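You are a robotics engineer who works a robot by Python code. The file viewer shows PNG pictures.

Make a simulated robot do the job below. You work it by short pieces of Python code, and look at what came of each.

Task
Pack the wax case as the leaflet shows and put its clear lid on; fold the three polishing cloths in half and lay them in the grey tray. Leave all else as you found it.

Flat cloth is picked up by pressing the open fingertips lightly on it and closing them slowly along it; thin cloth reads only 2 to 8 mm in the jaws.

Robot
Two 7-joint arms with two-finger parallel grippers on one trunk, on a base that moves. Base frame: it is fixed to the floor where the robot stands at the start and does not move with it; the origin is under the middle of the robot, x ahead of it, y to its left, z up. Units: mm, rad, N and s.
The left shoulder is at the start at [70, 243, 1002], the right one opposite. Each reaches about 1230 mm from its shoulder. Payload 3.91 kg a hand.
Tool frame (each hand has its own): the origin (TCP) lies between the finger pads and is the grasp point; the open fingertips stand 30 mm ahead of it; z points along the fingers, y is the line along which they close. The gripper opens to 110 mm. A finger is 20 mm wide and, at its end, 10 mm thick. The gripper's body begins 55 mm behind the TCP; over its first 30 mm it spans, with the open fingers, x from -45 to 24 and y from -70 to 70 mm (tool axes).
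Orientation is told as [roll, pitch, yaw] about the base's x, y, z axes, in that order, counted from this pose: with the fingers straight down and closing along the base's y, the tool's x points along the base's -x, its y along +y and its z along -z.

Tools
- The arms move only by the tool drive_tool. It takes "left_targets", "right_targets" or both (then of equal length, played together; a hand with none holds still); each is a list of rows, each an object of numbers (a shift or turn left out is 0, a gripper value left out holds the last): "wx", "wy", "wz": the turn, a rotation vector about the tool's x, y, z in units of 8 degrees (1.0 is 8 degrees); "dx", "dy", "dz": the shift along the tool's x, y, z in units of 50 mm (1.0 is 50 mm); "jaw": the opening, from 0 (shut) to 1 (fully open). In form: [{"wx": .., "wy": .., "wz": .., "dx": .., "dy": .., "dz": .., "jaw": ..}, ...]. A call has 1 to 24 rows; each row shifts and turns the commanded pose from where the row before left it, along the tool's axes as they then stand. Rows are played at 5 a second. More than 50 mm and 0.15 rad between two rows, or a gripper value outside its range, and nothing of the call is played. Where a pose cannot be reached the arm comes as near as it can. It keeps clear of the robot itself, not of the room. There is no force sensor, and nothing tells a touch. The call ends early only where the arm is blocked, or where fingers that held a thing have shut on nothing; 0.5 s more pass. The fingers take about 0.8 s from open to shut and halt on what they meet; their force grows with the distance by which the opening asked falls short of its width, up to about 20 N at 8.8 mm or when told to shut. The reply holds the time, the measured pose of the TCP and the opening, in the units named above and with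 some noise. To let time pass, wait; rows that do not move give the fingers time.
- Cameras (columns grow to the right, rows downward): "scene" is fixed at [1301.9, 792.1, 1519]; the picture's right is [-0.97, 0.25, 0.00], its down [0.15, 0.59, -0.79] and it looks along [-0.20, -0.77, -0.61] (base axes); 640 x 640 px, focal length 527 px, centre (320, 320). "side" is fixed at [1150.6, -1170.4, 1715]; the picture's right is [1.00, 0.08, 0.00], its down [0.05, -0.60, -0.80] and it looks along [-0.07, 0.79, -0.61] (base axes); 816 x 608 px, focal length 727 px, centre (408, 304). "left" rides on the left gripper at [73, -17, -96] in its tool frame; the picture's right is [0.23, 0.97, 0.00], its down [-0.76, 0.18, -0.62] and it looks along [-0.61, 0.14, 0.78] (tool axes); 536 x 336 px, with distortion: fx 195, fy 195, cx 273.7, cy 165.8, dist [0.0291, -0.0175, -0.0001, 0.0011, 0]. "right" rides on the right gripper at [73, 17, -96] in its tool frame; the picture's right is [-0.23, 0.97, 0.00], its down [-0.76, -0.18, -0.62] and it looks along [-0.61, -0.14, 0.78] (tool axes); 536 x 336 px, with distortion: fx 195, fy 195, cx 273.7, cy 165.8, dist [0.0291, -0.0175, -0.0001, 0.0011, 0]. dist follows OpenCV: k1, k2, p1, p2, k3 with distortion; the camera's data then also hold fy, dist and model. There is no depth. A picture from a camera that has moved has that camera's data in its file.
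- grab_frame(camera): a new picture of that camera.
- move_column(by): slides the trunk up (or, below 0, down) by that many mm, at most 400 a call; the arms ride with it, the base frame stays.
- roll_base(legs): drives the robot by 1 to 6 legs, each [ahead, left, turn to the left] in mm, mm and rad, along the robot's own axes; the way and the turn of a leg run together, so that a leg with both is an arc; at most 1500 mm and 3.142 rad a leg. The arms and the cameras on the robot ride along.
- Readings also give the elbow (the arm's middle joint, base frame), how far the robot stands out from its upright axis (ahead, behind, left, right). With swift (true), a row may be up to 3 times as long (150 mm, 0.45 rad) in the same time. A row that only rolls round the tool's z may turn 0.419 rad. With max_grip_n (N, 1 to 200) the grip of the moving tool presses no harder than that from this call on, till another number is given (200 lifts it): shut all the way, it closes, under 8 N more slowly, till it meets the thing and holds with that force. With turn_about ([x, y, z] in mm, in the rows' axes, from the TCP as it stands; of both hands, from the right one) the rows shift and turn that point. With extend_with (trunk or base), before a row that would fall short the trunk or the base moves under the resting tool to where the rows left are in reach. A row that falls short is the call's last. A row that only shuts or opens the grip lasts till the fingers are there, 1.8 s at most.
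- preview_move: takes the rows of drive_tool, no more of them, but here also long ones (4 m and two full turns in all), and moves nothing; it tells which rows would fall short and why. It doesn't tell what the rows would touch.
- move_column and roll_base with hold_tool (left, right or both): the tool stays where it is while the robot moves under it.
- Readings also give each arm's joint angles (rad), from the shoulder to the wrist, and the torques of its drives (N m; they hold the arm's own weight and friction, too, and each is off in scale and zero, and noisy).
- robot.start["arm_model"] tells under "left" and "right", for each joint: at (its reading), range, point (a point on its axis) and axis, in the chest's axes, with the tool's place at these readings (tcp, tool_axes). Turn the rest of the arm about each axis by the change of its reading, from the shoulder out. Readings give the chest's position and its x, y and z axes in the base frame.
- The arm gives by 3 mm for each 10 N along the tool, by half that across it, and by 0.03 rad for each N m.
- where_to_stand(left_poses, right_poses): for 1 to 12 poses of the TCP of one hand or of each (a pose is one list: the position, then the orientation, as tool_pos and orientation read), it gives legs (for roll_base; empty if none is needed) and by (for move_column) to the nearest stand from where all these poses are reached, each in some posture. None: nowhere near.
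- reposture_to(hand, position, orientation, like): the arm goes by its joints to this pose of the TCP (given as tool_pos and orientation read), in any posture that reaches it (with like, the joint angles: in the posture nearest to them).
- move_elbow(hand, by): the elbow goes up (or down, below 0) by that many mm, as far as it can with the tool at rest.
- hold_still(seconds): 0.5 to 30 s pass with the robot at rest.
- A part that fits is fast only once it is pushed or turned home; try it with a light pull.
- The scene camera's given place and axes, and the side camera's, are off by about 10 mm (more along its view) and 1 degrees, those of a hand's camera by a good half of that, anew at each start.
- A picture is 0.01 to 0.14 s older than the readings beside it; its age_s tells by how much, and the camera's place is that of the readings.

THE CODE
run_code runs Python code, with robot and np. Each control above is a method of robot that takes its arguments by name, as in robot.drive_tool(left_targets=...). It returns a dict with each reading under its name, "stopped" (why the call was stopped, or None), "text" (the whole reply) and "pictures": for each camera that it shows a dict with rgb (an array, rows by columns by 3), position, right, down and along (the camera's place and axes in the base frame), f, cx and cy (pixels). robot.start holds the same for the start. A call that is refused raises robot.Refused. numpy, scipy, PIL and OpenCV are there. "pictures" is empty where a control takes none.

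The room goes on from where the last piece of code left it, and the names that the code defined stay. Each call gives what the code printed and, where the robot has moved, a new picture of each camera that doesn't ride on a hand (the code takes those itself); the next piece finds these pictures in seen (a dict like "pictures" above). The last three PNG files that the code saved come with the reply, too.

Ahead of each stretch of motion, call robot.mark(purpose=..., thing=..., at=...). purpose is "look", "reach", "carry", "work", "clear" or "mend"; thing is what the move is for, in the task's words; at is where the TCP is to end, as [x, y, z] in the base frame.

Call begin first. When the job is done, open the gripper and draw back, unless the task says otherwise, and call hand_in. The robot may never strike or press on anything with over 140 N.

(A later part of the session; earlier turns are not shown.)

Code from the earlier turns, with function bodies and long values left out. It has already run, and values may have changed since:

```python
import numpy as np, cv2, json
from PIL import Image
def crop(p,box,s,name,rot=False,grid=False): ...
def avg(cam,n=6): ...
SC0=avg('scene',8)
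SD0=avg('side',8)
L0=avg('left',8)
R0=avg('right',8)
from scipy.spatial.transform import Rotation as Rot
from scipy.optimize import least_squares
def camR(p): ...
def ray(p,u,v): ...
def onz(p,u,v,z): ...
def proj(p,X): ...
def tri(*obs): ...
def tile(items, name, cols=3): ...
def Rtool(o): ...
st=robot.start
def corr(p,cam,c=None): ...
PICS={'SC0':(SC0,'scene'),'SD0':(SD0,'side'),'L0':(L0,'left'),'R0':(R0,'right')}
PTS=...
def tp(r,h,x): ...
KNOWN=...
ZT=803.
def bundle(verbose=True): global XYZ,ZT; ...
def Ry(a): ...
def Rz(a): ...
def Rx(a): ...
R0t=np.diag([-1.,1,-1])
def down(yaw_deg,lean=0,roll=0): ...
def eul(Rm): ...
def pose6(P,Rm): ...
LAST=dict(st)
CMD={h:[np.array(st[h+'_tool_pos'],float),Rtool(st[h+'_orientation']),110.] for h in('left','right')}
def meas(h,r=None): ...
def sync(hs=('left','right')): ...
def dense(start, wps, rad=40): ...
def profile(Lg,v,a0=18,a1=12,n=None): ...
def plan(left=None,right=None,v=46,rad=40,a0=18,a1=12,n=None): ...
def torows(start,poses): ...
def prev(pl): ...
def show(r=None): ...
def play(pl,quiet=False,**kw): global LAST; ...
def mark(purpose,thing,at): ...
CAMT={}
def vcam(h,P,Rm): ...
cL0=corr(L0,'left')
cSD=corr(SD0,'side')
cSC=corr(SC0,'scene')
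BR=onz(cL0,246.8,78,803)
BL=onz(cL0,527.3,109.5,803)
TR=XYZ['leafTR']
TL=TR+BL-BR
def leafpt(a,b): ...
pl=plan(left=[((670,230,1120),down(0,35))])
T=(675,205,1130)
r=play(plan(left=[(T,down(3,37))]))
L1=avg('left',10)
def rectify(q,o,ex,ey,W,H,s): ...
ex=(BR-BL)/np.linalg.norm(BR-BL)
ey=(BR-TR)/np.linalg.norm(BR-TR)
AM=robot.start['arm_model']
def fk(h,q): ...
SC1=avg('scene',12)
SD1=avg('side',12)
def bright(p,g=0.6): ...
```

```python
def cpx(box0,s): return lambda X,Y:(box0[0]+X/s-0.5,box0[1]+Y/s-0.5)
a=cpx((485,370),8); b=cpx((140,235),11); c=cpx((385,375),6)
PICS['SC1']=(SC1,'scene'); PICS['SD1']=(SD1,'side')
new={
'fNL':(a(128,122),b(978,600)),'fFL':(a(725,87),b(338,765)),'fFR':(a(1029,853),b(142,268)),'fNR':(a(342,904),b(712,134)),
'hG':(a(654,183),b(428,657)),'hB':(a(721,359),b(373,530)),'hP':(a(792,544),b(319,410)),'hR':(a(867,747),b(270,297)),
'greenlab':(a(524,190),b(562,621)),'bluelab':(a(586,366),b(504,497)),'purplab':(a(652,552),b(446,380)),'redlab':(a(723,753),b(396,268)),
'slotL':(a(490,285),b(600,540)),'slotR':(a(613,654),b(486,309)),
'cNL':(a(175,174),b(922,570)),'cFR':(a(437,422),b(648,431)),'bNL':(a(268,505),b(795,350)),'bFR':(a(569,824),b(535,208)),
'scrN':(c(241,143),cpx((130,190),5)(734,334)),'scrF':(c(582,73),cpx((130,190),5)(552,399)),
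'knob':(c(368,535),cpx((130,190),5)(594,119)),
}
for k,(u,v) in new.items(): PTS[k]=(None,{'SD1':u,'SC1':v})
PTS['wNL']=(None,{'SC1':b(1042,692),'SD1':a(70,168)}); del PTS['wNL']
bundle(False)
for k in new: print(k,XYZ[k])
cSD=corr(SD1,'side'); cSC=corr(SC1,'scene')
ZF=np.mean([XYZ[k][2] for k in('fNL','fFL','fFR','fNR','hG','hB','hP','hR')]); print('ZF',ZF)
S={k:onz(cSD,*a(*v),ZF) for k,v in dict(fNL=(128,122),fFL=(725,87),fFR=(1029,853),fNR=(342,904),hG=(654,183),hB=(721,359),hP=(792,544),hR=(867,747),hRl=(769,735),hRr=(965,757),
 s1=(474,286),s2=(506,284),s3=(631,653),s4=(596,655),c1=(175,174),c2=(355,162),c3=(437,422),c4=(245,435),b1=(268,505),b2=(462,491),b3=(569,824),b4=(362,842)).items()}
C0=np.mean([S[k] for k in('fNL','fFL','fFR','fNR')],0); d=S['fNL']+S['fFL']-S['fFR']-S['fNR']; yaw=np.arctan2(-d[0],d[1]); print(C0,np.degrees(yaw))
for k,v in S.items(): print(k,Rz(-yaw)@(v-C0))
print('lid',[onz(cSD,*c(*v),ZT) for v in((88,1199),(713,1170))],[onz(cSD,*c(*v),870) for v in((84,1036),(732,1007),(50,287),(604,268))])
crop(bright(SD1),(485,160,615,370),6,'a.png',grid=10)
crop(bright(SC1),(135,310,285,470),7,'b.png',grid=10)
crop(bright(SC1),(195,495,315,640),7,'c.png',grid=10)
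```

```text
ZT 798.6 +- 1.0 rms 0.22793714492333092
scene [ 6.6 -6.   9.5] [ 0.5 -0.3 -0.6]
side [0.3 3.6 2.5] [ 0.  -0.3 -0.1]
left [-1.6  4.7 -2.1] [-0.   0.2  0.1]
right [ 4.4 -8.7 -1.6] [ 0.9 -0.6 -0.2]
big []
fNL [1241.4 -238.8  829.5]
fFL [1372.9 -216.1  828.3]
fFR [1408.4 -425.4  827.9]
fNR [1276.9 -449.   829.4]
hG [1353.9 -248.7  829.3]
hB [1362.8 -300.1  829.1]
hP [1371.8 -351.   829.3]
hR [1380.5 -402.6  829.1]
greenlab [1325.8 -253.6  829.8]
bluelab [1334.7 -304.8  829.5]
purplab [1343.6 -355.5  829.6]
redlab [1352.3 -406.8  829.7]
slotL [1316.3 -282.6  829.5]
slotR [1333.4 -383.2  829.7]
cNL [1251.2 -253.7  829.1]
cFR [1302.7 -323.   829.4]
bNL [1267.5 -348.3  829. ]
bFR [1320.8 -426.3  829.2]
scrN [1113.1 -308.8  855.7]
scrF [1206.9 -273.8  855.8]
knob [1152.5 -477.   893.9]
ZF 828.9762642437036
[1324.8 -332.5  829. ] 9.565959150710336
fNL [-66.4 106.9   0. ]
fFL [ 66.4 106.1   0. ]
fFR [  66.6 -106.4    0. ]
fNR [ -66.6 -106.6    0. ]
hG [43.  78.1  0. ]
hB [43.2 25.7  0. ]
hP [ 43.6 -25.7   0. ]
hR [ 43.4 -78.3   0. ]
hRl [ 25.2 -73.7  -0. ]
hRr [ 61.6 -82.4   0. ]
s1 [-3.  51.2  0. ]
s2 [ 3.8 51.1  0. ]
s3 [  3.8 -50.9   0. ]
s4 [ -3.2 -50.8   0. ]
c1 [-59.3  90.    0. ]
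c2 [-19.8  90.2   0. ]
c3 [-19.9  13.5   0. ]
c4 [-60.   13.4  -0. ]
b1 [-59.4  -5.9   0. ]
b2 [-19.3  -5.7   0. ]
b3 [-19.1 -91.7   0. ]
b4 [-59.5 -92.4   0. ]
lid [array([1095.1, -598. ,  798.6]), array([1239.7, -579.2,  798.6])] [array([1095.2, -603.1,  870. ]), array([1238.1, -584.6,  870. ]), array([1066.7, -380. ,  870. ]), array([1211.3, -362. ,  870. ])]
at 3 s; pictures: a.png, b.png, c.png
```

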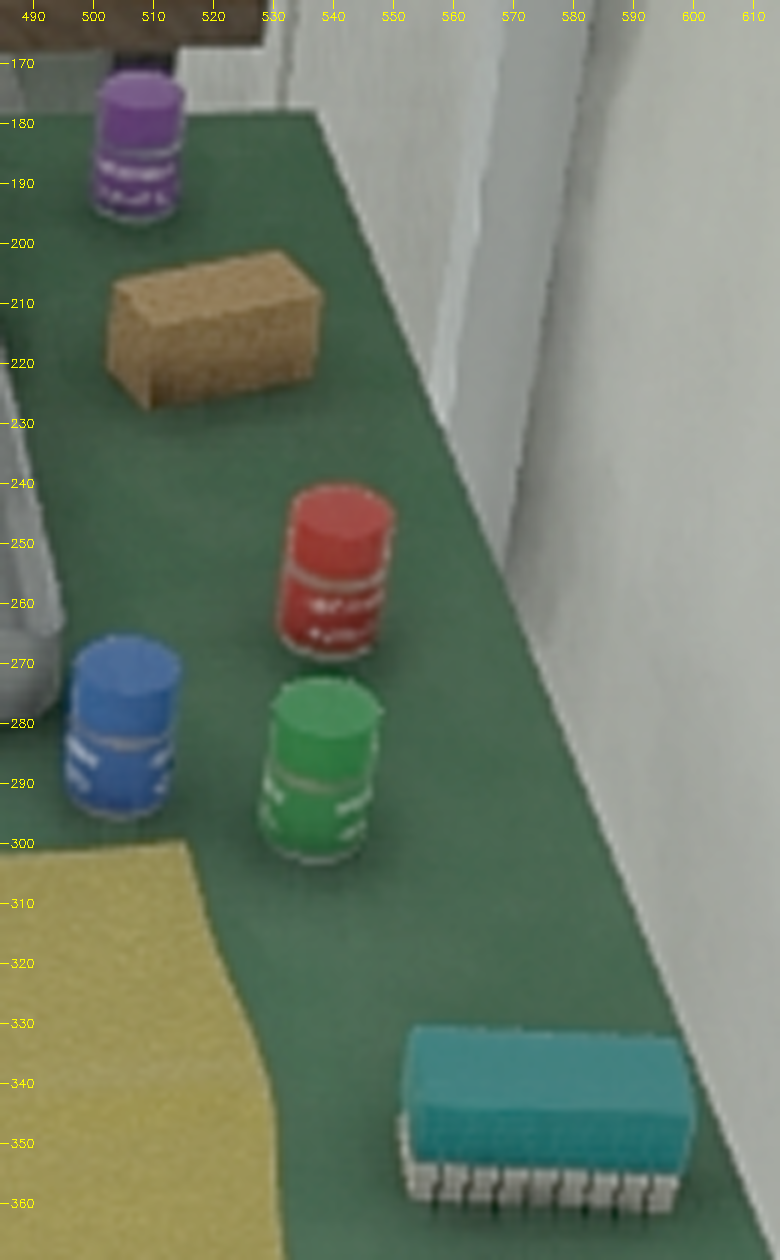

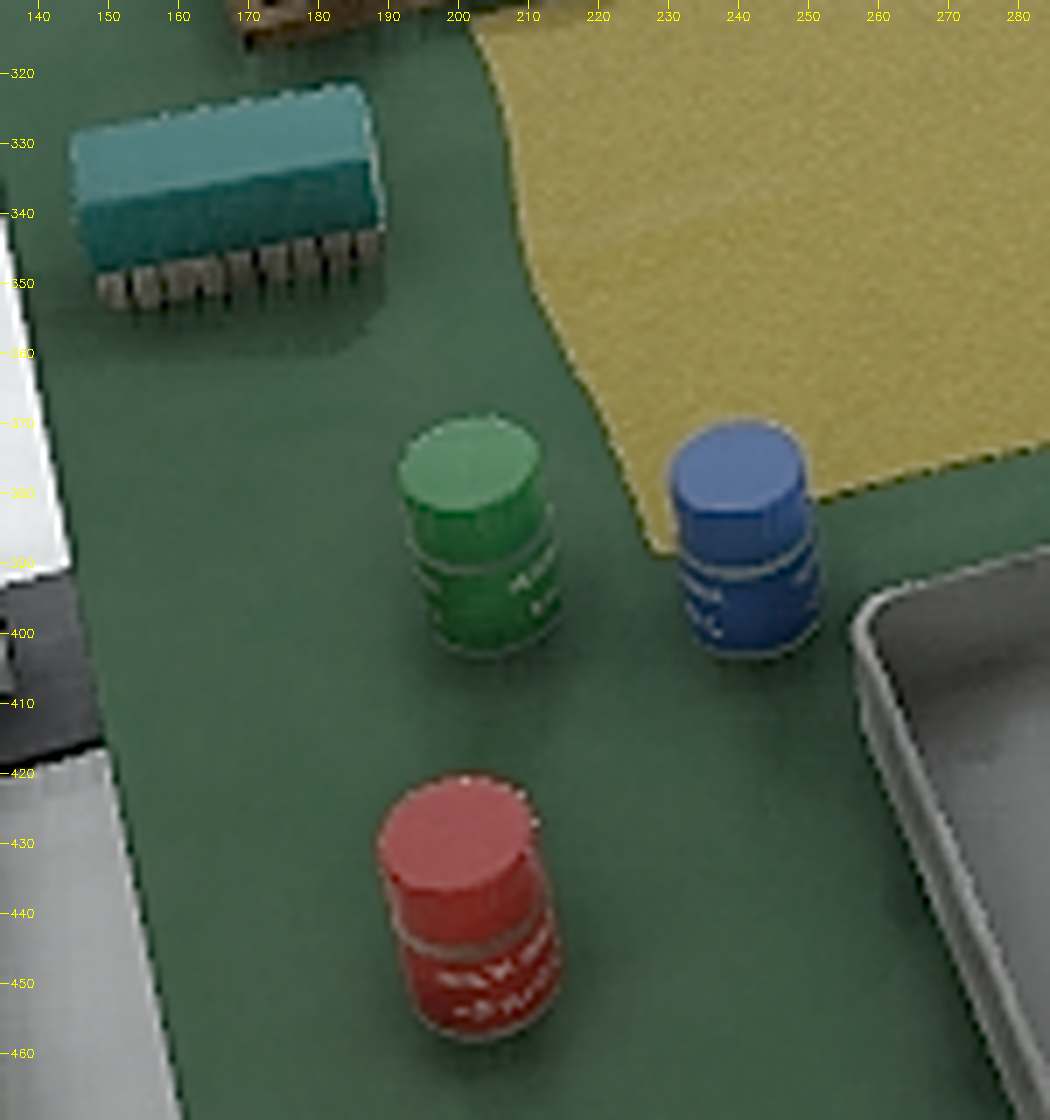

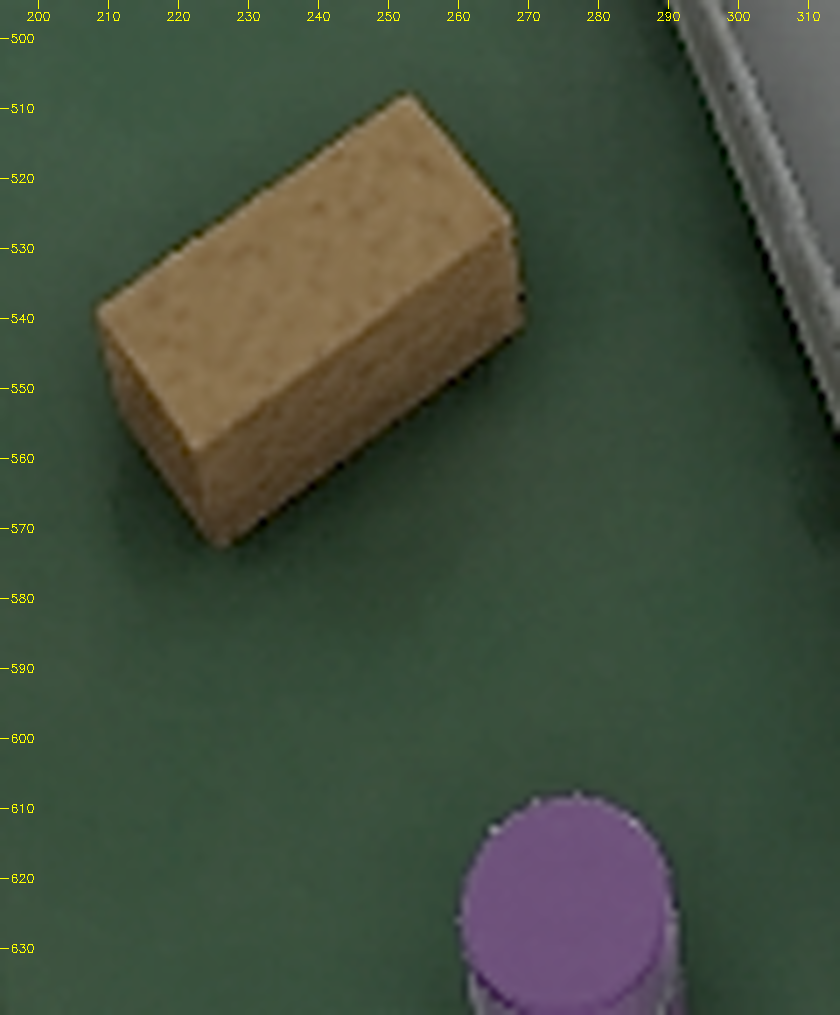

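```python
a=cpx((485,160),6); b=cpx((135,310),7); c=cpx((195,495),7)
new={'purptop':(a(141,88),c(567,903)),'redtop':(a(342,510),b(457,833)),'greentop':(a(326,706),b(470,464)),'bluetop':(a(127,664),b(738,466)),
'ck1':(a(152,324),c(409,91)),'ck2':(a(112,284),c(513,220)),'ck3':(a(281,251),c(199,450)),'ck4':(a(324,292),c(95,312)),
'br1':(a(412,1106),b(360,82)),'br2':(a(410,1025),b(372,158)),'br3':(a(681,1037),b(78,208)),'br4':(a(694,1116),b(68,133))}
for k,(u,v) in new.items(): PTS[k]=(None,{'SD1':u,'SC1':v})
bundle(False)
for k in new: print(k,XYZ[k])
cSD=corr(SD1,'side'); cSC=corr(SC1,'scene')
for n in('ck','br'):
    Q=np.array([XYZ[n+str(i)] for i in(1,2,3,4)]); e=(Q[2]+Q[3]-Q[0]-Q[1])/2; f=(Q[1]+Q[2]-Q[0]-Q[3])/2
    print(n,Q.mean(0),np.linalg.norm(e),np.linalg.norm(f),np.degrees(np.arctan2(e[1],e[0])))
print('tub dia',np.linalg.norm(onz(cSC,*c(461,915),853)-onz(cSC,*c(671,895),853)), np.linalg.norm(onz(cSC,*b(411,990),803)-onz(cSC,*b(560,965),803)))
for nm,u,v in(('trayFR',(258.5,396.5),(494.5,265)),('trayNR',(408,354.5),(351,266.5)),('trayNL',(565,556),(356,171.5))):
    print(nm,*tri((cSC,*u),(cSD,*v)))
print('trayFL',onz(cSD,473,171,845))
print('wall',onz(cSC,130,420,0),onz(cSC,163,640,0))
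tg={'purple':(1277,507),'cork':(1305,350),'red':(1338,184),'hR':(1380,-403),'hP':(1372,-351),'hG':(1354,-249),'pocket':(1277,-288)}
for B in[(420,-200,6),(450,-200,6),(450,-200,0),(450,-150,-10),(450,-100,-15),(440,-50,-20),(450,-250,0)]:
    for h,s in(('L',1),):
        sh=np.array(B[:2])+(Rz(np.radians(B[2]))@[70,243*s,0])[:2]
        print(B,h,sh,{k:int(np.hypot(np.linalg.norm(np.array(v)-sh),170)) for k,v in tg.items()})
```

```text
ZT 798.4 +- 1.0 rms 0.2614392084997616
scene [ 6.3 -6.4  9.1] [ 0.5 -0.3 -0.6]
side [1.1 3.3 2.1] [ 0.  -0.2 -0.2]
left [-1.6  4.7 -2.1] [-0.   0.2  0.1]
right [ 4.4 -8.7 -1.5] [ 0.9 -0.6 -0.2]
big []
purptop [1277.1  507.5  854.2]
redtop [1338.5  183.6  853.5]
greentop [1324.8   59.8  853.1]
bluetop [1258.    79.2  853.4]
ck1 [1277.6  338.5  838.1]
ck2 [1262.3  371.5  836.6]
ck3 [1329.2  402.8  837. ]
ck4 [1345.3  369.9  837.6]
br1 [1341.5 -130.9  837.9]
br2 [1342.4  -92.7  838.7]
br3 [1426.   -92.3  838.8]
br4 [1426.9 -129.   837.9]
ck [1303.6  370.7  837.3] 74.26115789790633 36.54504809479472 24.98144773218486
br [1384.2 -111.2  838.3] 84.52026325293913 37.46594442362985 0.7969611458077421
tub dia 35.36139645303715 35.3065586518536
trayFR [1234.8  121.6  836.5] [2.1 2.1]
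trayNR [934.1  89.1 838.2] [0.9 0.9]
trayNL [887.6 519.  839.4] [1.7 1.7]
trayFL [1188.2  536.1  845. ]
wall [1647.9 -696.6    0. ] [1551.4  116.1    0. ]
(420, -200, 6) L [464.2  49. ] {'purple': 948, 'cork': 909, 'red': 900, 'hR': 1035, 'hP': 1006, 'hG': 953, 'pocket': 896}
(450, -200, 6) L [494.2  49. ] {'purple': 922, 'cork': 881, 'red': 871, 'hR': 1008, 'hP': 979, 'hG': 925, 'pocket': 869}
(450, -200, 0) L [520.  43.] {'purple': 904, 'cork': 859, 'red': 847, 'hR': 983, 'hP': 953, 'hG': 899, 'pocket': 843}
(450, -150, -10) L [561.1  77.2] {'purple': 852, 'cork': 810, 'red': 802, 'hR': 964, 'hP': 932, 'hG': 874, 'pocket': 821}
(450, -100, -15) L [580.5 116.6] {'purple': 816, 'cork': 779, 'red': 779, 'hR': 968, 'hP': 934, 'hG': 872, 'pocket': 823}
(440, -50, -20) L [588.9 154.4] {'purple': 791, 'cork': 761, 'red': 768, 'hR': 982, 'hP': 947, 'hG': 881, 'pocket': 835}
(450, -250, 0) L [520.  -7.] {'purple': 930, 'cork': 878, 'red': 857, 'hR': 961, 'hP': 934, 'hG': 884, 'pocket': 825}
at 3 s; pictures: none, as the robot has not moved
```

```python
mark('reach','red wax tub',CMD['left'][0])
r=robot.move_column(by=290,hold_tool='both'); LAST=r; show(); print(r['text'])
def armpts(h,r=None):
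    r=r or LAST; P,Rm,pts=fk(h,r[h+'_joint angles']); A=np.array(r['chest axes']).T; c=np.array(r['chest position'])
    return c+A@P, pts@A.T+c
for h in('left','right'): print(armpts(h))
```

```text
left [ 674.1  206.8 1130. ] ori [ -0.2 -36.9   3.1] w 110.0 err [-0.9  1.8  0. ] [-0.2  0.1 -0. ] elb [394.0, 677.0, 1307.0] q [1.63, 1.0, -1.65, 2.33, -2.21, 1.42, -1.7]
right [ 597.8 -394.4 1023. ] ori [0.2 0.1 0. ] w 110.0 err [ 0.2  0.4 -0.7] [ 0.1  0.1 -0. ] elb [306.0, -671.0, 1525.0] q [-0.68, 2.21, 0.28, 2.19, 1.73, -0.89, 0.87]
t 7.5 base [-1.3, 0.4, 0.001] chest [10.2, -0.7, 1290.9] stopped None
time_s: 7.5
left_tool_pos: [674.1, 206.8, 1130.0]
left_orientation: [-0.004, -0.644, 0.054]
left_width: 110.0
left_joint angles: [1.628, 0.998, -1.646, 2.327, -2.213, 1.419, -1.696]
left_joint torques: [26.89, 8.43, 16.33, 1.69, -0.9, 0.73, -0.09]
left_elbow: [394.0, 677.0, 1307.0]
right_tool_pos: [597.8, -394.4, 1023.0]
right_orientation: [0.004, 0.002, 0.0]
right_width: 110.0
right_joint angles: [-0.682, 2.208, 0.276, 2.187, 1.726, -0.892, 0.871]
right_joint torques: [34.09, 21.3, 12.56, -1.63, 0.26, -0.13, 0.03]
right_elbow: [306.0, -671.0, 1525.0]
trunk travel left (down, up): [-737.0, 203.0]
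robot x, y, heading: [-1.3, 0.4, 0.001]
stands out: [700.0, 270.0, 760.0, 770.0]
chest position: [10.2, -0.7, 1290.9]
chest axes: [[1.0, 0.0002, -0.0079], [-0.0002, 1.0, 0.0006], [0.0079, -0.0006, 1.0]]
(array([ 667.1,  208. , 1136. ]), array([[  72. ,  156.9, 1291.5],
       [  72. ,  243.6, 1291.4],
       [ 159.7,  379.9, 1296.3],
       [ 395.7,  678.1, 1306.7],
       [ 470.2,  532.1, 1300.4],
       [ 551.9,  202.9, 1287. ],
       [ 585.2,  204.3, 1243.3]]))
(array([ 591.8, -392.9, 1029.3]), array([[  72. , -154.8, 1291.8],
       [  72.1, -241.4, 1292. ],
       [ 132.9, -371.7, 1367.1],
       [ 307.7, -669.7, 1526.1],
       [ 418.9, -595.4, 1431.1],
       [ 590.5, -393. , 1219.4],
       [ 590.9, -393. , 1164.4]]))
at 8 s; pictures: scene, side
```

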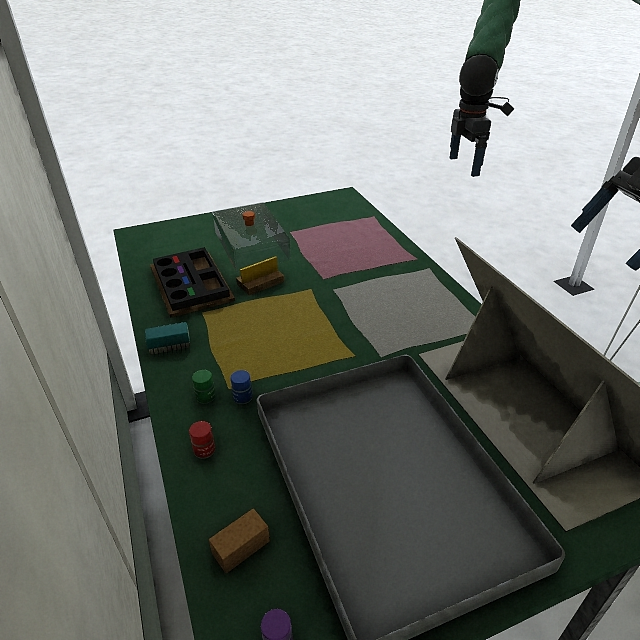

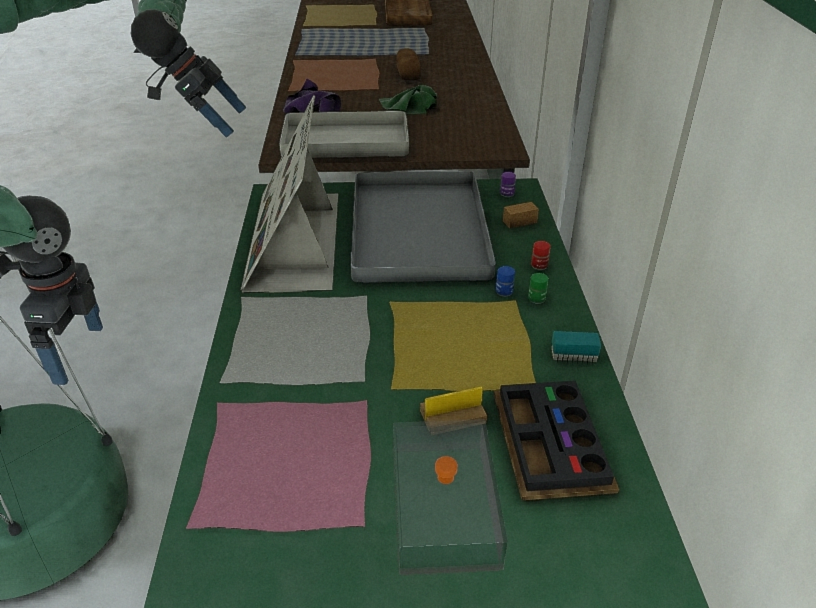

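```python
mark('reach','red wax tub',CMD['left'][0]+[440,-220,0])
r=robot.roll_base(legs=[[440,-220,0]]); LAST=r; show(); print(r['text'])
sync()
def clear_leaf(pts):
    # distance of the arm's axis from the leaflet's board
    G=np.array([leafpt(a,b) for a in np.linspace(0,1,22) for b in np.linspace(0,1,16)])
    A=np.concatenate([np.linspace(pts[i],pts[j],20) for i,j in((1,3),(3,5))])
    return np.min(np.linalg.norm(A[:,None]-G[None],axis=2))
def simarm(h,poses,q=None,r=None,chest=None):
    r=r or LAST; q=np.array(r[h+'_joint angles'] if q is None else q,float)
    A=np.array(r['chest axes']).T; c=np.array(r['chest position'],float)
    if chest is not None: c,A=chest
    out=[]
    for Q,S,*_ in poses:
        for it in range(12):
            P,Rm,pts=fk(h,q); e=np.r_[(A.T@(Q-c)-P)/300,Rot.from_matrix(A.T@S@Rm.T).as_rotvec()]
            if np.linalg.norm(e)<1e-3: break
            J=np.zeros((6,7))
            for i in range(7):
                d=q.copy(); d[i]+=1e-4; P2,R2,_=fk(h,d); J[:,i]=np.r_[(P2-P)/300,Rot.from_matrix(R2@Rm.T).as_rotvec()]/1e-4
            q=q+J.T@np.linalg.solve(J@J.T+1e-3*np.eye(6),e)
        out.append((q.copy(),pts@A.T+c,np.linalg.norm(e)))
    return out
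```

```text
left [1108.8  -17.4 1130.9] ori [ -0.2 -36.9   3.1] w 110.0 err [ 433.8 -222.4    0.9] [-0.2  0.1 -0. ] elb [828.0, 454.0, 1308.0] q [1.63, 1.0, -1.65, 2.33, -2.21, 1.42, -1.7]
right [1032.3 -618.1 1023.4] ori [0.2 0.1 0. ] w 110.0 err [ 434.7 -223.3   -0.3] [ 0.1  0.1 -0. ] elb [739.0, -895.0, 1526.0] q [-0.68, 2.21, 0.27, 2.19, 1.73, -0.89, 0.87]
t 11.9 base [436.4, -223.9, -0.001] chest [446.3, -224.5, 1290.8] stopped None
time_s: 11.9
left_tool_pos: [1108.8, -17.4, 1130.9]
left_orientation: [-0.004, -0.644, 0.054]
left_width: 110.0
left_joint angles: [1.63, 1.0, -1.646, 2.33, -2.211, 1.421, -1.696]
left_joint torques: [26.75, 8.6, 16.6, 1.62, -1.13, 0.64, -0.04]
left_elbow: [828.0, 454.0, 1308.0]
right_tool_pos: [1032.3, -618.1, 1023.4]
right_orientation: [0.004, 0.002, 0.0]
right_width: 110.0
right_joint angles: [-0.677, 2.206, 0.274, 2.19, 1.726, -0.892, 0.871]
right_joint torques: [34.44, 21.62, 11.96, -1.54, 0.29, 0.07, 0.06]
right_elbow: [739.0, -895.0, 1526.0]
trunk travel left (down, up): [-737.0, 203.0]
robot x, y, heading: [436.4, -223.9, -0.001]
stands out: [700.0, 270.0, 760.0, 770.0]
chest position: [446.3, -224.5, 1290.8]
chest axes: [[1.0, -0.0003, -0.009], [0.0003, 1.0, 0.0007], [0.009, -0.0007, 1.0]]
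at 12 s; pictures: scene, side
```

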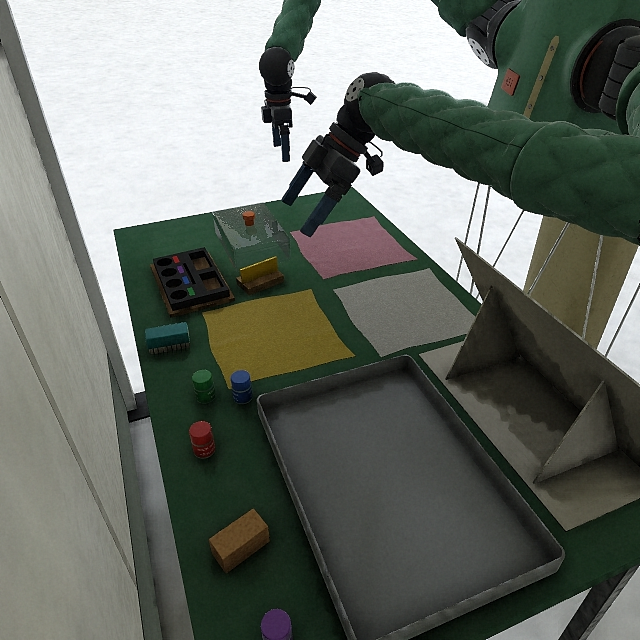

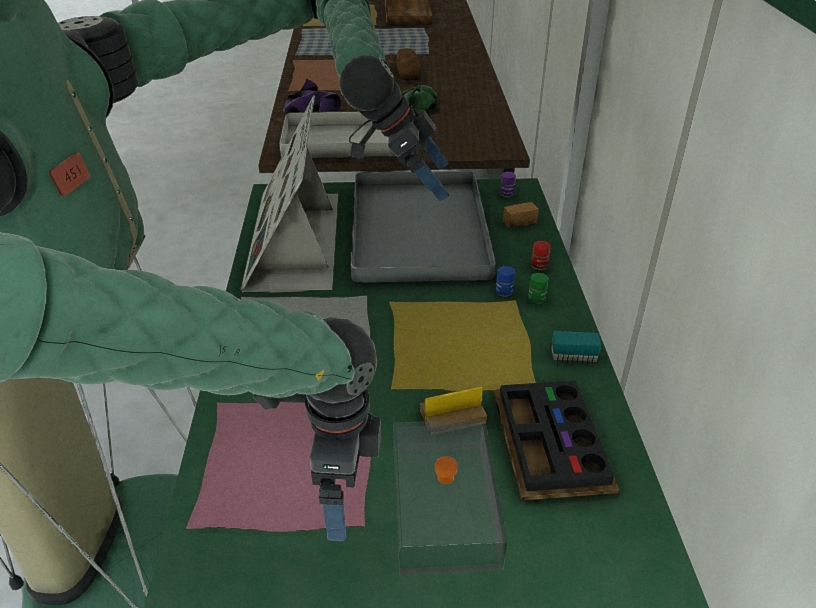

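```python
r2=LAST
L2=avg('left',8); R2=avg('right',8); SC2=avg('scene',6); SD2=avg('side',6)
for yw in(-80.4,99.6):
    seq=[((1338,184,950),down(yw)),((1338,184,858),),((1338,184,960),),((1380,-403,960),),((1380,-403,869),),((1380,-403,960),),((1277,507,960),),((1277,507,858),)]
    s=CMD['left']; q=None
    for w in seq:
        at,Lg=dense(s,[w]); o=simarm('left',[at(x) for x in np.linspace(0,Lg,10)],q); q=o[-1][0]; s=at(Lg)
        print(yw,w[0],np.round(q,2).tolist(),o[-1][1][3],round(min(clear_leaf(k[1]) for k in o)),round(o[-1][2],3))
crop(bright(L2,0.8),(0,0,536,220),2.5,'a.png',grid=50); crop(bright(R2,0.8),(0,0,536,260),2.5,'b.png',grid=50)
```

```text
-80.4 (1338, 184, 950) [1.55, 0.82, -1.83, 1.35, -1.52, 1.3, -4.02] [ 902.3  391.5 1273.2] 215 0.0
-80.4 (1338, 184, 858) [1.45, 0.78, -1.85, 1.28, -1.55, 1.19, -4.04] [ 913.1  375.2 1231.2] 181 0.0
-80.4 (1338, 184, 960) [1.56, 0.83, -1.83, 1.35, -1.52, 1.31, -4.02] [ 901.2  392.9 1277.6] 181 0.0
-80.4 (1380, -403, 960) [1.5, -0.05, -1.78, 0.85, -1.49, 1.37, -3.65] [1044.6  -43.7 1245.4] 206 0.0
-80.4 (1380, -403, 869) [1.4, -0.09, -1.81, 0.74, -1.52, 1.3, -3.7] [1034.2  -66.4 1192.5] 185 0.0
-80.4 (1380, -403, 960) [1.5, -0.05, -1.78, 0.85, -1.49, 1.37, -3.65] [1044.6  -43.8 1245.4] 185 0.0
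-80.4 (1277, 507, 960) [1.55, 1.08, -1.84, 1.12, -1.45, 1.31, -4.52] [ 792.8  480.9 1274.7] 204 0.0
-80.4 (1277, 507, 858) [1.42, 1.03, -1.85, 1.03, -1.42, 1.18, -4.56] [ 813.8  463.7 1233.3] 163 0.0
99.6 (1338, 184, 950) [1.36, 0.84, -1.52, 1.35, -1.69, 1.44, -0.89] [ 890.2  396.  1211.2] 161 0.0
99.6 (1338, 184, 858) [1.27, 0.8, -1.55, 1.28, -1.72, 1.33, -0.91] [ 894.8  380.7 1172.6] 128 0.0
99.6 (1338, 184, 960) [1.37, 0.84, -1.52, 1.35, -1.68, 1.45, -0.88] [ 889.8  397.2 1215.2] 128 0.0
99.6 (1380, -403, 960) [1.4, -0.04, -1.54, 0.85, -1.73, 1.48, -0.51] [1039.   -39.7 1198.8] 165 0.0
99.6 (1380, -403, 869) [1.31, -0.08, -1.57, 0.74, -1.76, 1.39, -0.56] [1026.2  -61.7 1153.6] 161 0.0
99.6 (1380, -403, 960) [1.4, -0.04, -1.54, 0.85, -1.73, 1.48, -0.51] [1039.   -39.7 1198.8] 161 0.0
99.6 (1277, 507, 960) [1.35, 1.09, -1.5, 1.12, -1.61, 1.41, -1.38] [ 783.5  482.8 1230.9] 164 0.0
99.6 (1277, 507, 858) [1.24, 1.04, -1.52, 1.03, -1.6, 1.28, -1.41] [ 799.2  466.2 1191.8] 124 0.0
at 12 s; pictures: a.png, b.png
```

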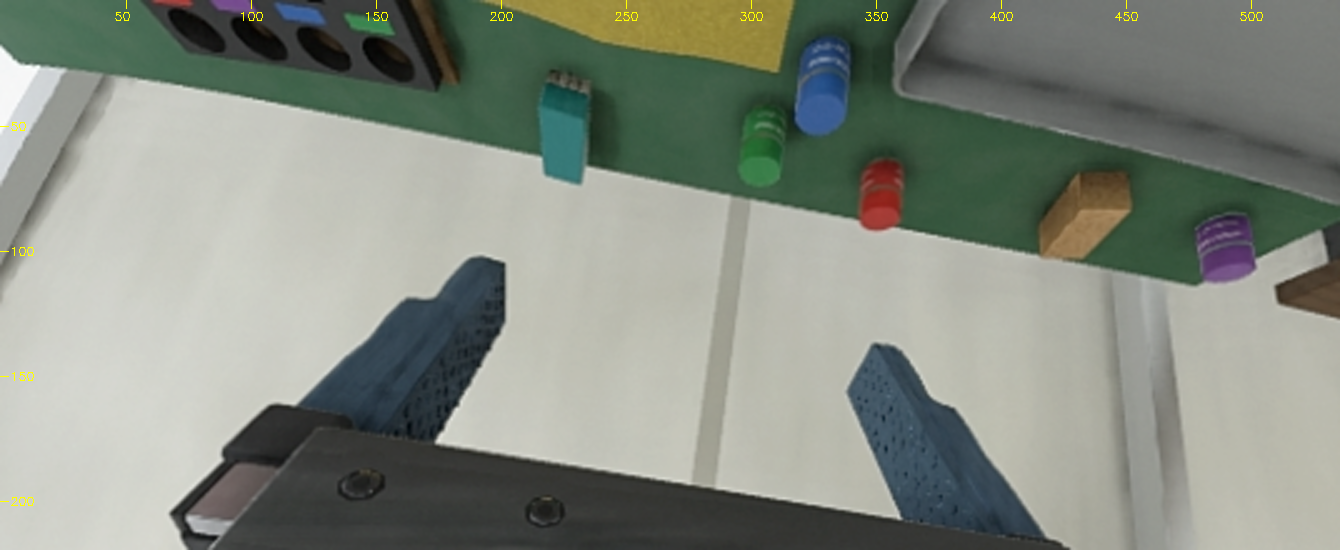

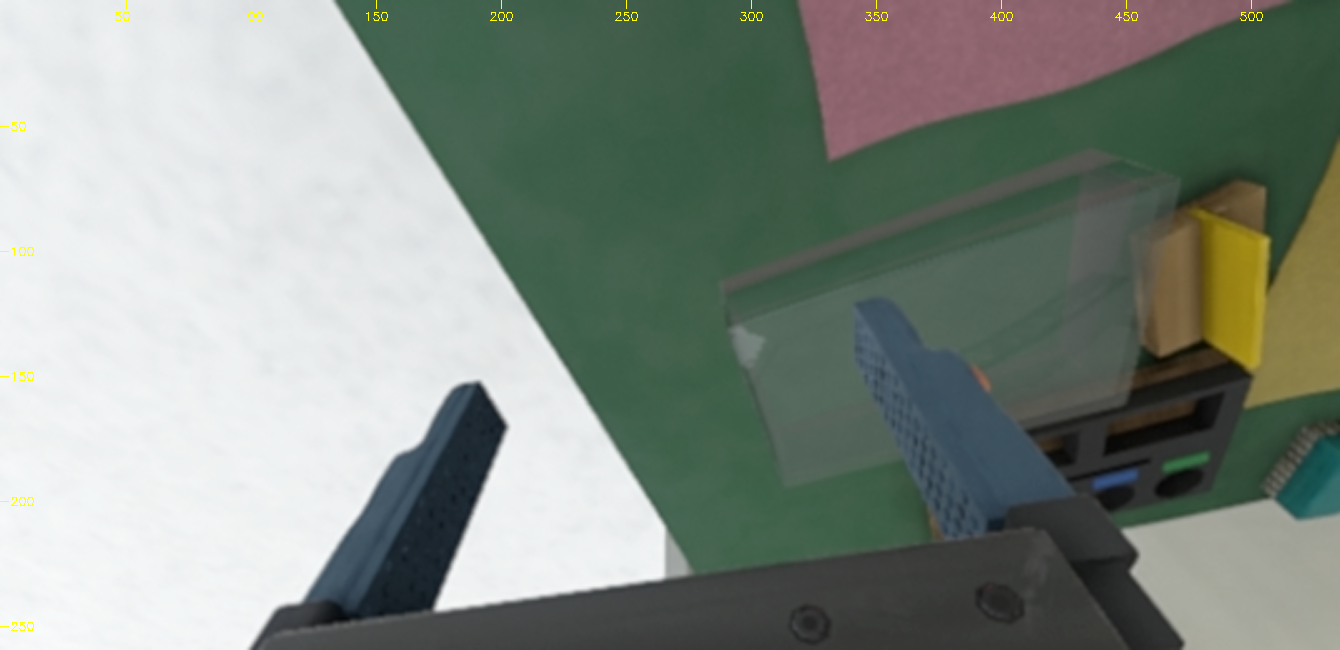

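```python
def circ(c,r,n=48,z=None): 
    t=np.linspace(0,2*np.pi,n+1); return np.stack([c[0]+r*np.cos(t),c[1]+r*np.sin(t),np.full(n+1,c[2] if z is None else z)],1)
def poly(Q,close=True,n=8):
    Q=[np.array(q,float) for q in Q]; Q=Q+[Q[0]] if close else Q
    return np.concatenate([np.linspace(a,b,n) for a,b in zip(Q,Q[1:])])
def over(q,curves,box,s,name=None,g=0.7,rot=False,grid=10):
    x0,y0,x1,y1=[int(v) for v in box]; H,W=q['rgb'].shape[:2]; x0=max(x0,0); y0=max(y0,0); x1=min(x1,W); y1=min(y1,H)
    im=(255*(q['rgb'][y0:y1,x0:x1]/255.)**g).astype(np.uint8)
    im=cv2.resize(im,None,fx=s,fy=s,interpolation=cv2.INTER_CUBIC)
    for C in curves:
        uv=(proj(q,C)-[x0,y0]+0.5)*s
        if len(uv)==1: cv2.drawMarker(im,tuple(int(v) for v in uv[0]),(0,255,255),cv2.MARKER_CROSS,9,1)
        else: cv2.polylines(im,[np.round(uv*16).astype(np.int32)],False,(0,255,255),1,cv2.LINE_AA,4)
    if grid:
        for x in range((x0//grid+1)*grid,x1,grid):
            X=int((x-x0+0.5)*s); cv2.line(im,(X,0),(X,6),(255,255,0),1); cv2.putText(im,str(x),(X-12,18),0,0.4,(255,255,0),1)
        for y in range((y0//grid+1)*grid,y1,grid):
            Y=int((y-y0+0.5)*s); cv2.line(im,(0,Y),(6,Y),(255,255,0),1); cv2.putText(im,str(y),(8,Y+4),0,0.4,(255,255,0),1)
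    if name: Image.fromarray(im).save(name)
    return im
def around(q,curves,c,h,s,**k):
    u,v=proj(q,c)[0]; return over(q,curves,(u-h,v-h,u+h,v+h),s,**k)
def mosaic(ims,name,cols=3):
    H=max(i.shape[0] for i in ims)+4; W=max(i.shape[1] for i in ims)+4; rows=-(-len(ims)//cols)
    out=np.full((rows*H,min(cols,len(ims))*W,3),255,np.uint8)
    for k,c in enumerate(ims):
        r,q=divmod(k,cols); out[r*H:r*H+c.shape[0],q*W:q*W+c.shape[1]]=c
    Image.fromarray(out).save(name)
def tips(h,r=None):
    r=r or LAST; w=r[h+'_width']/2
    return [poly([tp(r,h,[x,s*y,30]) for x,y in((10,w),(10,w+10),(-10,w+10),(-10,w))]) for s in(-1,1)]
def tubs(names=('greentop','bluetop','redtop','purptop')):
    return [circ(XYZ[k],17.6) for k in names]+[circ(XYZ[k],17.6,z=ZT) for k in names]
def casec(): return [circ(XYZ[k],19) for k in('hG','hB','hP','hR')]+[poly([XYZ[k] for k in('fNL','fFL','fFR','fNR')])]
q=corr(L2,'left'); cs=tubs()+casec()+[poly([XYZ['ck%d'%i] for i in(1,2,3,4)]),poly([XYZ['br%d'%i] for i in(1,2,3,4)]),XYZ['yelFL'][None]]
mosaic([over(q,cs,(50,0,245,80),6),over(q,cs,(285,0,510,115),6)],'a.png',1)
ims=[]
for p,cn in((SC2,'scene'),(SD2,'side')):
    q=corr(p,cn)
    for h in('left','right'): ims.append(around(q,tips(h),tp(LAST,h,[0,0,30]),26,10))
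mosaic(ims,'b.png',2)
```

```text
at 12 s; pictures: a.png, b.png
```

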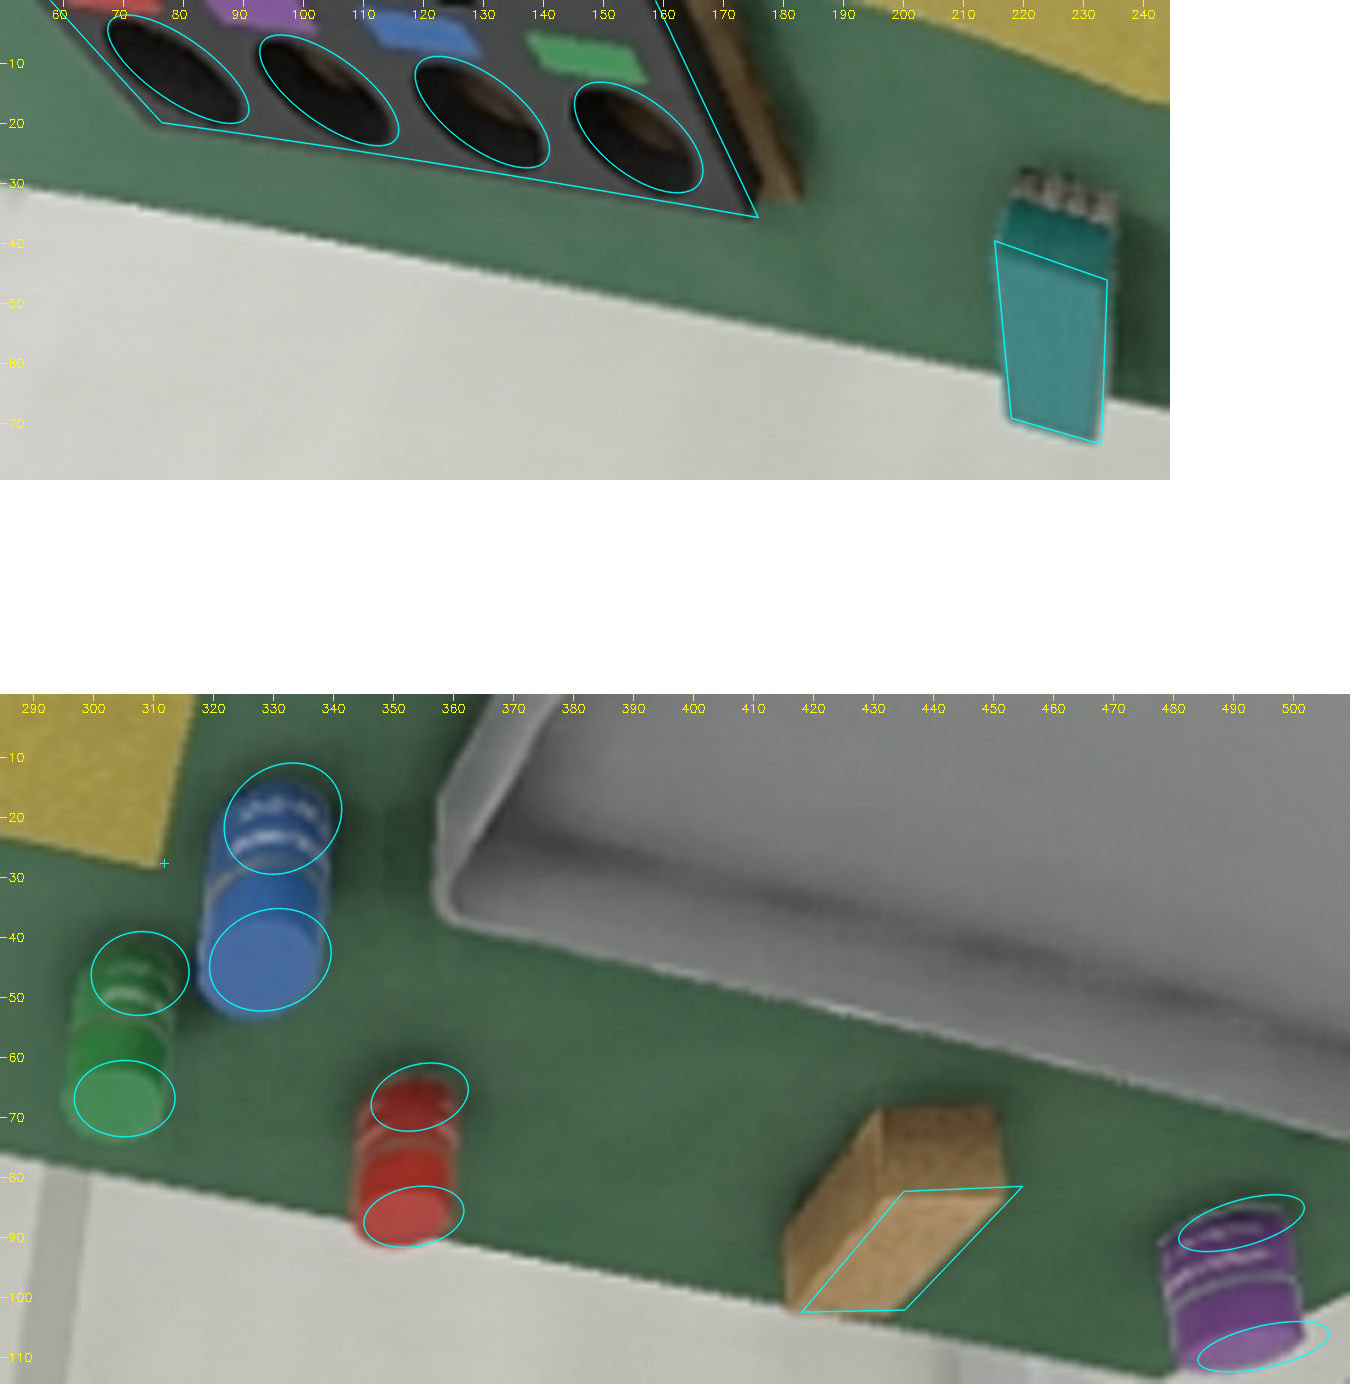

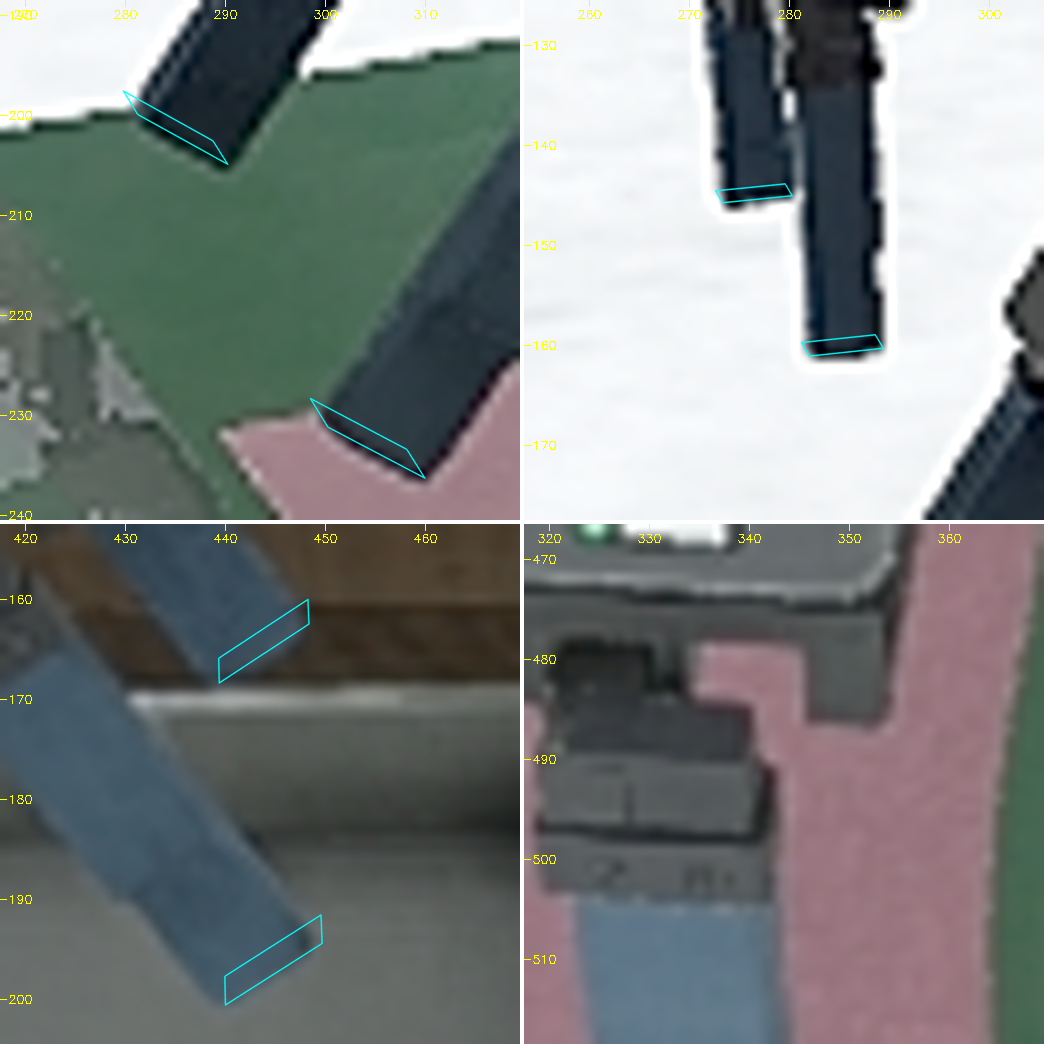

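```python
from scipy.ndimage import map_coordinates, gaussian_filter
def avg(cam,n=6):
    ps=[robot.grab_frame(camera=cam)['pictures'][cam] for i in range(n)]
    p=dict(ps[-1]); p['rgb']=np.clip(np.mean([q['rgb'].astype(float) for q in ps],0)+0.5,0,255).astype(np.uint8)
    for k in('position','right','down','along'): p[k]=np.mean([q[k] for q in ps],0)
    p['sd']=np.std([q['position'] for q in ps],0)
    return p
def edges(q,C,s=3.0,thr=3):
    uv=proj(q,C); t=np.gradient(uv,axis=0); ok=np.linalg.norm(t,axis=1)>1e-6; t[~ok]=1; t/=np.linalg.norm(t,axis=1)[:,None]; nrm=np.stack([t[:,1],-t[:,0]],1)
    im=gaussian_filter(255*(q['rgb']/255.)**0.7,(0.5,0.5,0)); o=np.arange(-s-1,s+1.01,0.25)
    X=uv[:,None]+o[None,:,None]*nrm[:,None]
    V=np.stack([map_coordinates(im[...,k],[X[...,1],X[...,0]],order=3,mode='nearest') for k in range(3)],-1)
    G=np.linalg.norm(V[:,4:]-V[:,:-4],axis=2); oo=o[2:-2]; k=np.argmax(G[:,1:-1],1)+1; i=np.arange(len(k))
    a,b,c=G[i,k-1],G[i,k],G[i,k+1]; off=oo[k]+0.25*np.clip(0.5*(a-c)/np.minimum(a-2*b+c,-1e-6),-1,1)
    H,W=im.shape[:2]
    ok&=(b>thr)&(b>=a)&(b>=c)&(uv[:,0]>1)&(uv[:,0]<W-2)&(uv[:,1]>1)&(uv[:,1]<H-2)
    return uv+off[:,None]*nrm,nrm,ok,b
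def shift2(q,C,s=3.0):
    E,n,ok,b=edges(q,C,s); d=np.sum((E-proj(q,C))*n,1)[ok]; n=n[ok]
    sol=least_squares(lambda x:n@x[:2]+x[2]-d,np.zeros(3),loss='cauchy',f_scale=0.3)
    return sol.x,np.median(np.abs(sol.fun))
def obs_circle(name,pic,r,s=2.5):
    q=corr(*PICS[pic]); x,e=shift2(q,circ(XYZ[name],r)[:-1],s); uv=proj(q,XYZ[name])[0]+x[:2]
    PTS[name][1][pic]=tuple(uv); print(name,pic,'shift',np.round(x,2).tolist(),'res %.2f'%e)
L2=avg('left',8); R2=avg('right',8); print(L2['sd'])
PICS.update(L2=(L2,'left'),R2=(R2,'right'),SC2=(SC2,'scene'),SD2=(SD2,'side'))
for k in('hG','hB','hP','hR'):
    obs_circle(k,'L2',19); obs_circle(k,'SD1',19); obs_circle(k,'SC1',19)
a=cpx((50,0),6); b=cpx((285,-694/6),6); c=cpx((0,0),2.5)
for k,v in dict(greenlab=a(587,57),bluelab=a(422,34),fFL=a(755,219),yelFL=b(159,869),bluetop=b(259,971),greentop=b(115,1104),redtop=b(402,1218),ck4=b(790,1313),ck2=b(1008,1188)).items(): PTS[k][1]['L2']=v
for k,v in dict(pinkFR=c(829,162),fNL=c(1251,374),greenlab=c(1186,462),bluelab=c(1115,479),hG=c(1179,482),scrN=c(1269,237),scrF=c(1258,369)).items(): PTS[k][1]['R2']=v
a=cpx((proj(corr(SC2,'scene'),tp(r2,'left',[0,0,30]))[0]-26).astype(int),10)
KNOWN+=[(tp(r2,'left',[0,-60,30]),'SC2',a(183,137),0.7),(tp(r2,'left',[0,60,30]),'SC2',a(373,446),0.7)]
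a=cpx((proj(corr(SC2,'scene'),tp(r2,'right',[0,0,30]))[0]-26).astype(int)-[52.4,0],10)
KNOWN+=[(tp(r2,'right',[0,-60,30]),'SC2',a(756,199),0.7),(tp(r2,'right',[0,60,30]),'SC2',a(846,351),0.7)]
a=cpx((proj(corr(SD2,'side'),tp(r2,'left',[0,0,30]))[0]-26).astype(int)-[0,52.4],10)
KNOWN+=[(tp(r2,'left',[0,-60,30]),'SD2',a(266,964),0.7),(tp(r2,'left',[0,60,30]),'SD2',a(260,646),0.7)]
bundle(False)
for k in('hG','hB','hP','hR','greentop','bluetop','redtop','purptop'): print(k,XYZ[k])
```

```text
[0. 0. 0.]
hG L2 shift [-0.8, 0.93, 0.27] res 0.11
hG SD1 shift [0.07, -0.09, 0.21] res 0.10
hG SC1 shift [0.04, 0.01, 0.16] res 0.08
hB L2 shift [-0.65, 0.94, 0.3] res 0.15
hB SD1 shift [0.04, -0.21, 0.17] res 0.09
hB SC1 shift [0.23, -0.0, 0.2] res 0.07
hP L2 shift [-1.03, 0.5, 0.31] res 0.15
hP SD1 shift [-0.14, 0.0, 0.12] res 0.10
hP SC1 shift [0.12, 0.04, 0.12] res 0.09
hR L2 shift [-0.88, 0.68, 0.26] res 0.09
hR SD1 shift [-0.04, -0.29, 0.16] res 0.11
hR SC1 shift [0.02, 0.1, 0.15] res 0.09
ZT 798.5 +- 0.6 rms 0.3067507878210233
scene [ 5.8 -8.   7. ] [ 0.5 -0.3 -0.7]
side [ 1.3  1.  -0.3] [ 0.1 -0.3 -0.1]
left [-2.1  4.9 -3.1] [ 0. -0.  0.]
right [ 4.4 -8.9 -1.7] [ 1.  -0.6 -0.2]
big []
hG [1355.4 -249.3  830.3]
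hB [1364.4 -300.6  830.3]
hP [1373.2 -352.   830.3]
hR [1382.  -403.2  830.3]
greentop [1326.4   58.9  853.9]
bluetop [1259.7   78.6  854.6]
redtop [1340.1  182.6  853.8]
purptop [1278.7  507.5  854.2]
at 12 s; pictures: none, as the robot has not moved
```

```python
YC=99.6
G=XYZ['greentop'].copy()
mark('reach','green wax tub',[G[0],G[1],859])
pl=plan(left=[((G[0]-15,G[1]-5,990),down(YC),54),((G[0],G[1],912),)],rad=50)
r=prev(pl)
if r['every row is in reach'] is not False and 'every row is in reach' in r['text']:
    r=play(pl); print(clear_leaf(armpts('left')[1]))
    L3=avg('left',6); r3=LAST; PICS['L3']=(L3,'left')
    q=corr(L3,'left'); over(q,tubs()+tips('left'),(100,0,440,220),4,'a.png',grid=20)
```

```text
17 rows: every row is in reach
left [1326.1   58.8  912.4] ori [-0.1  0.2 99.4] w 55.0 err [-0.3 -0.1  0.4] [-0.2 -0.2 -0.2] elb [917.0, 354.0, 1185.0] q [1.31, 0.74, -1.51, 1.44, -1.75, 1.42, -0.7]
right [1032.  -618.3 1023.4] ori [0.2 0.1 0. ] w 110.0 err [-0.3 -0.2  0. ] [0. 0. 0.] elb [738.0, -896.0, 1525.0] q [-0.68, 2.2, 0.27, 2.19, 1.72, -0.89, 0.87]
t 15.8 base [436.2, -223.8, -0.001] chest [446.5, -224.6, 1290.6] stopped None
143.0135679924264
at 16 s; pictures: scene, side, a.png
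```

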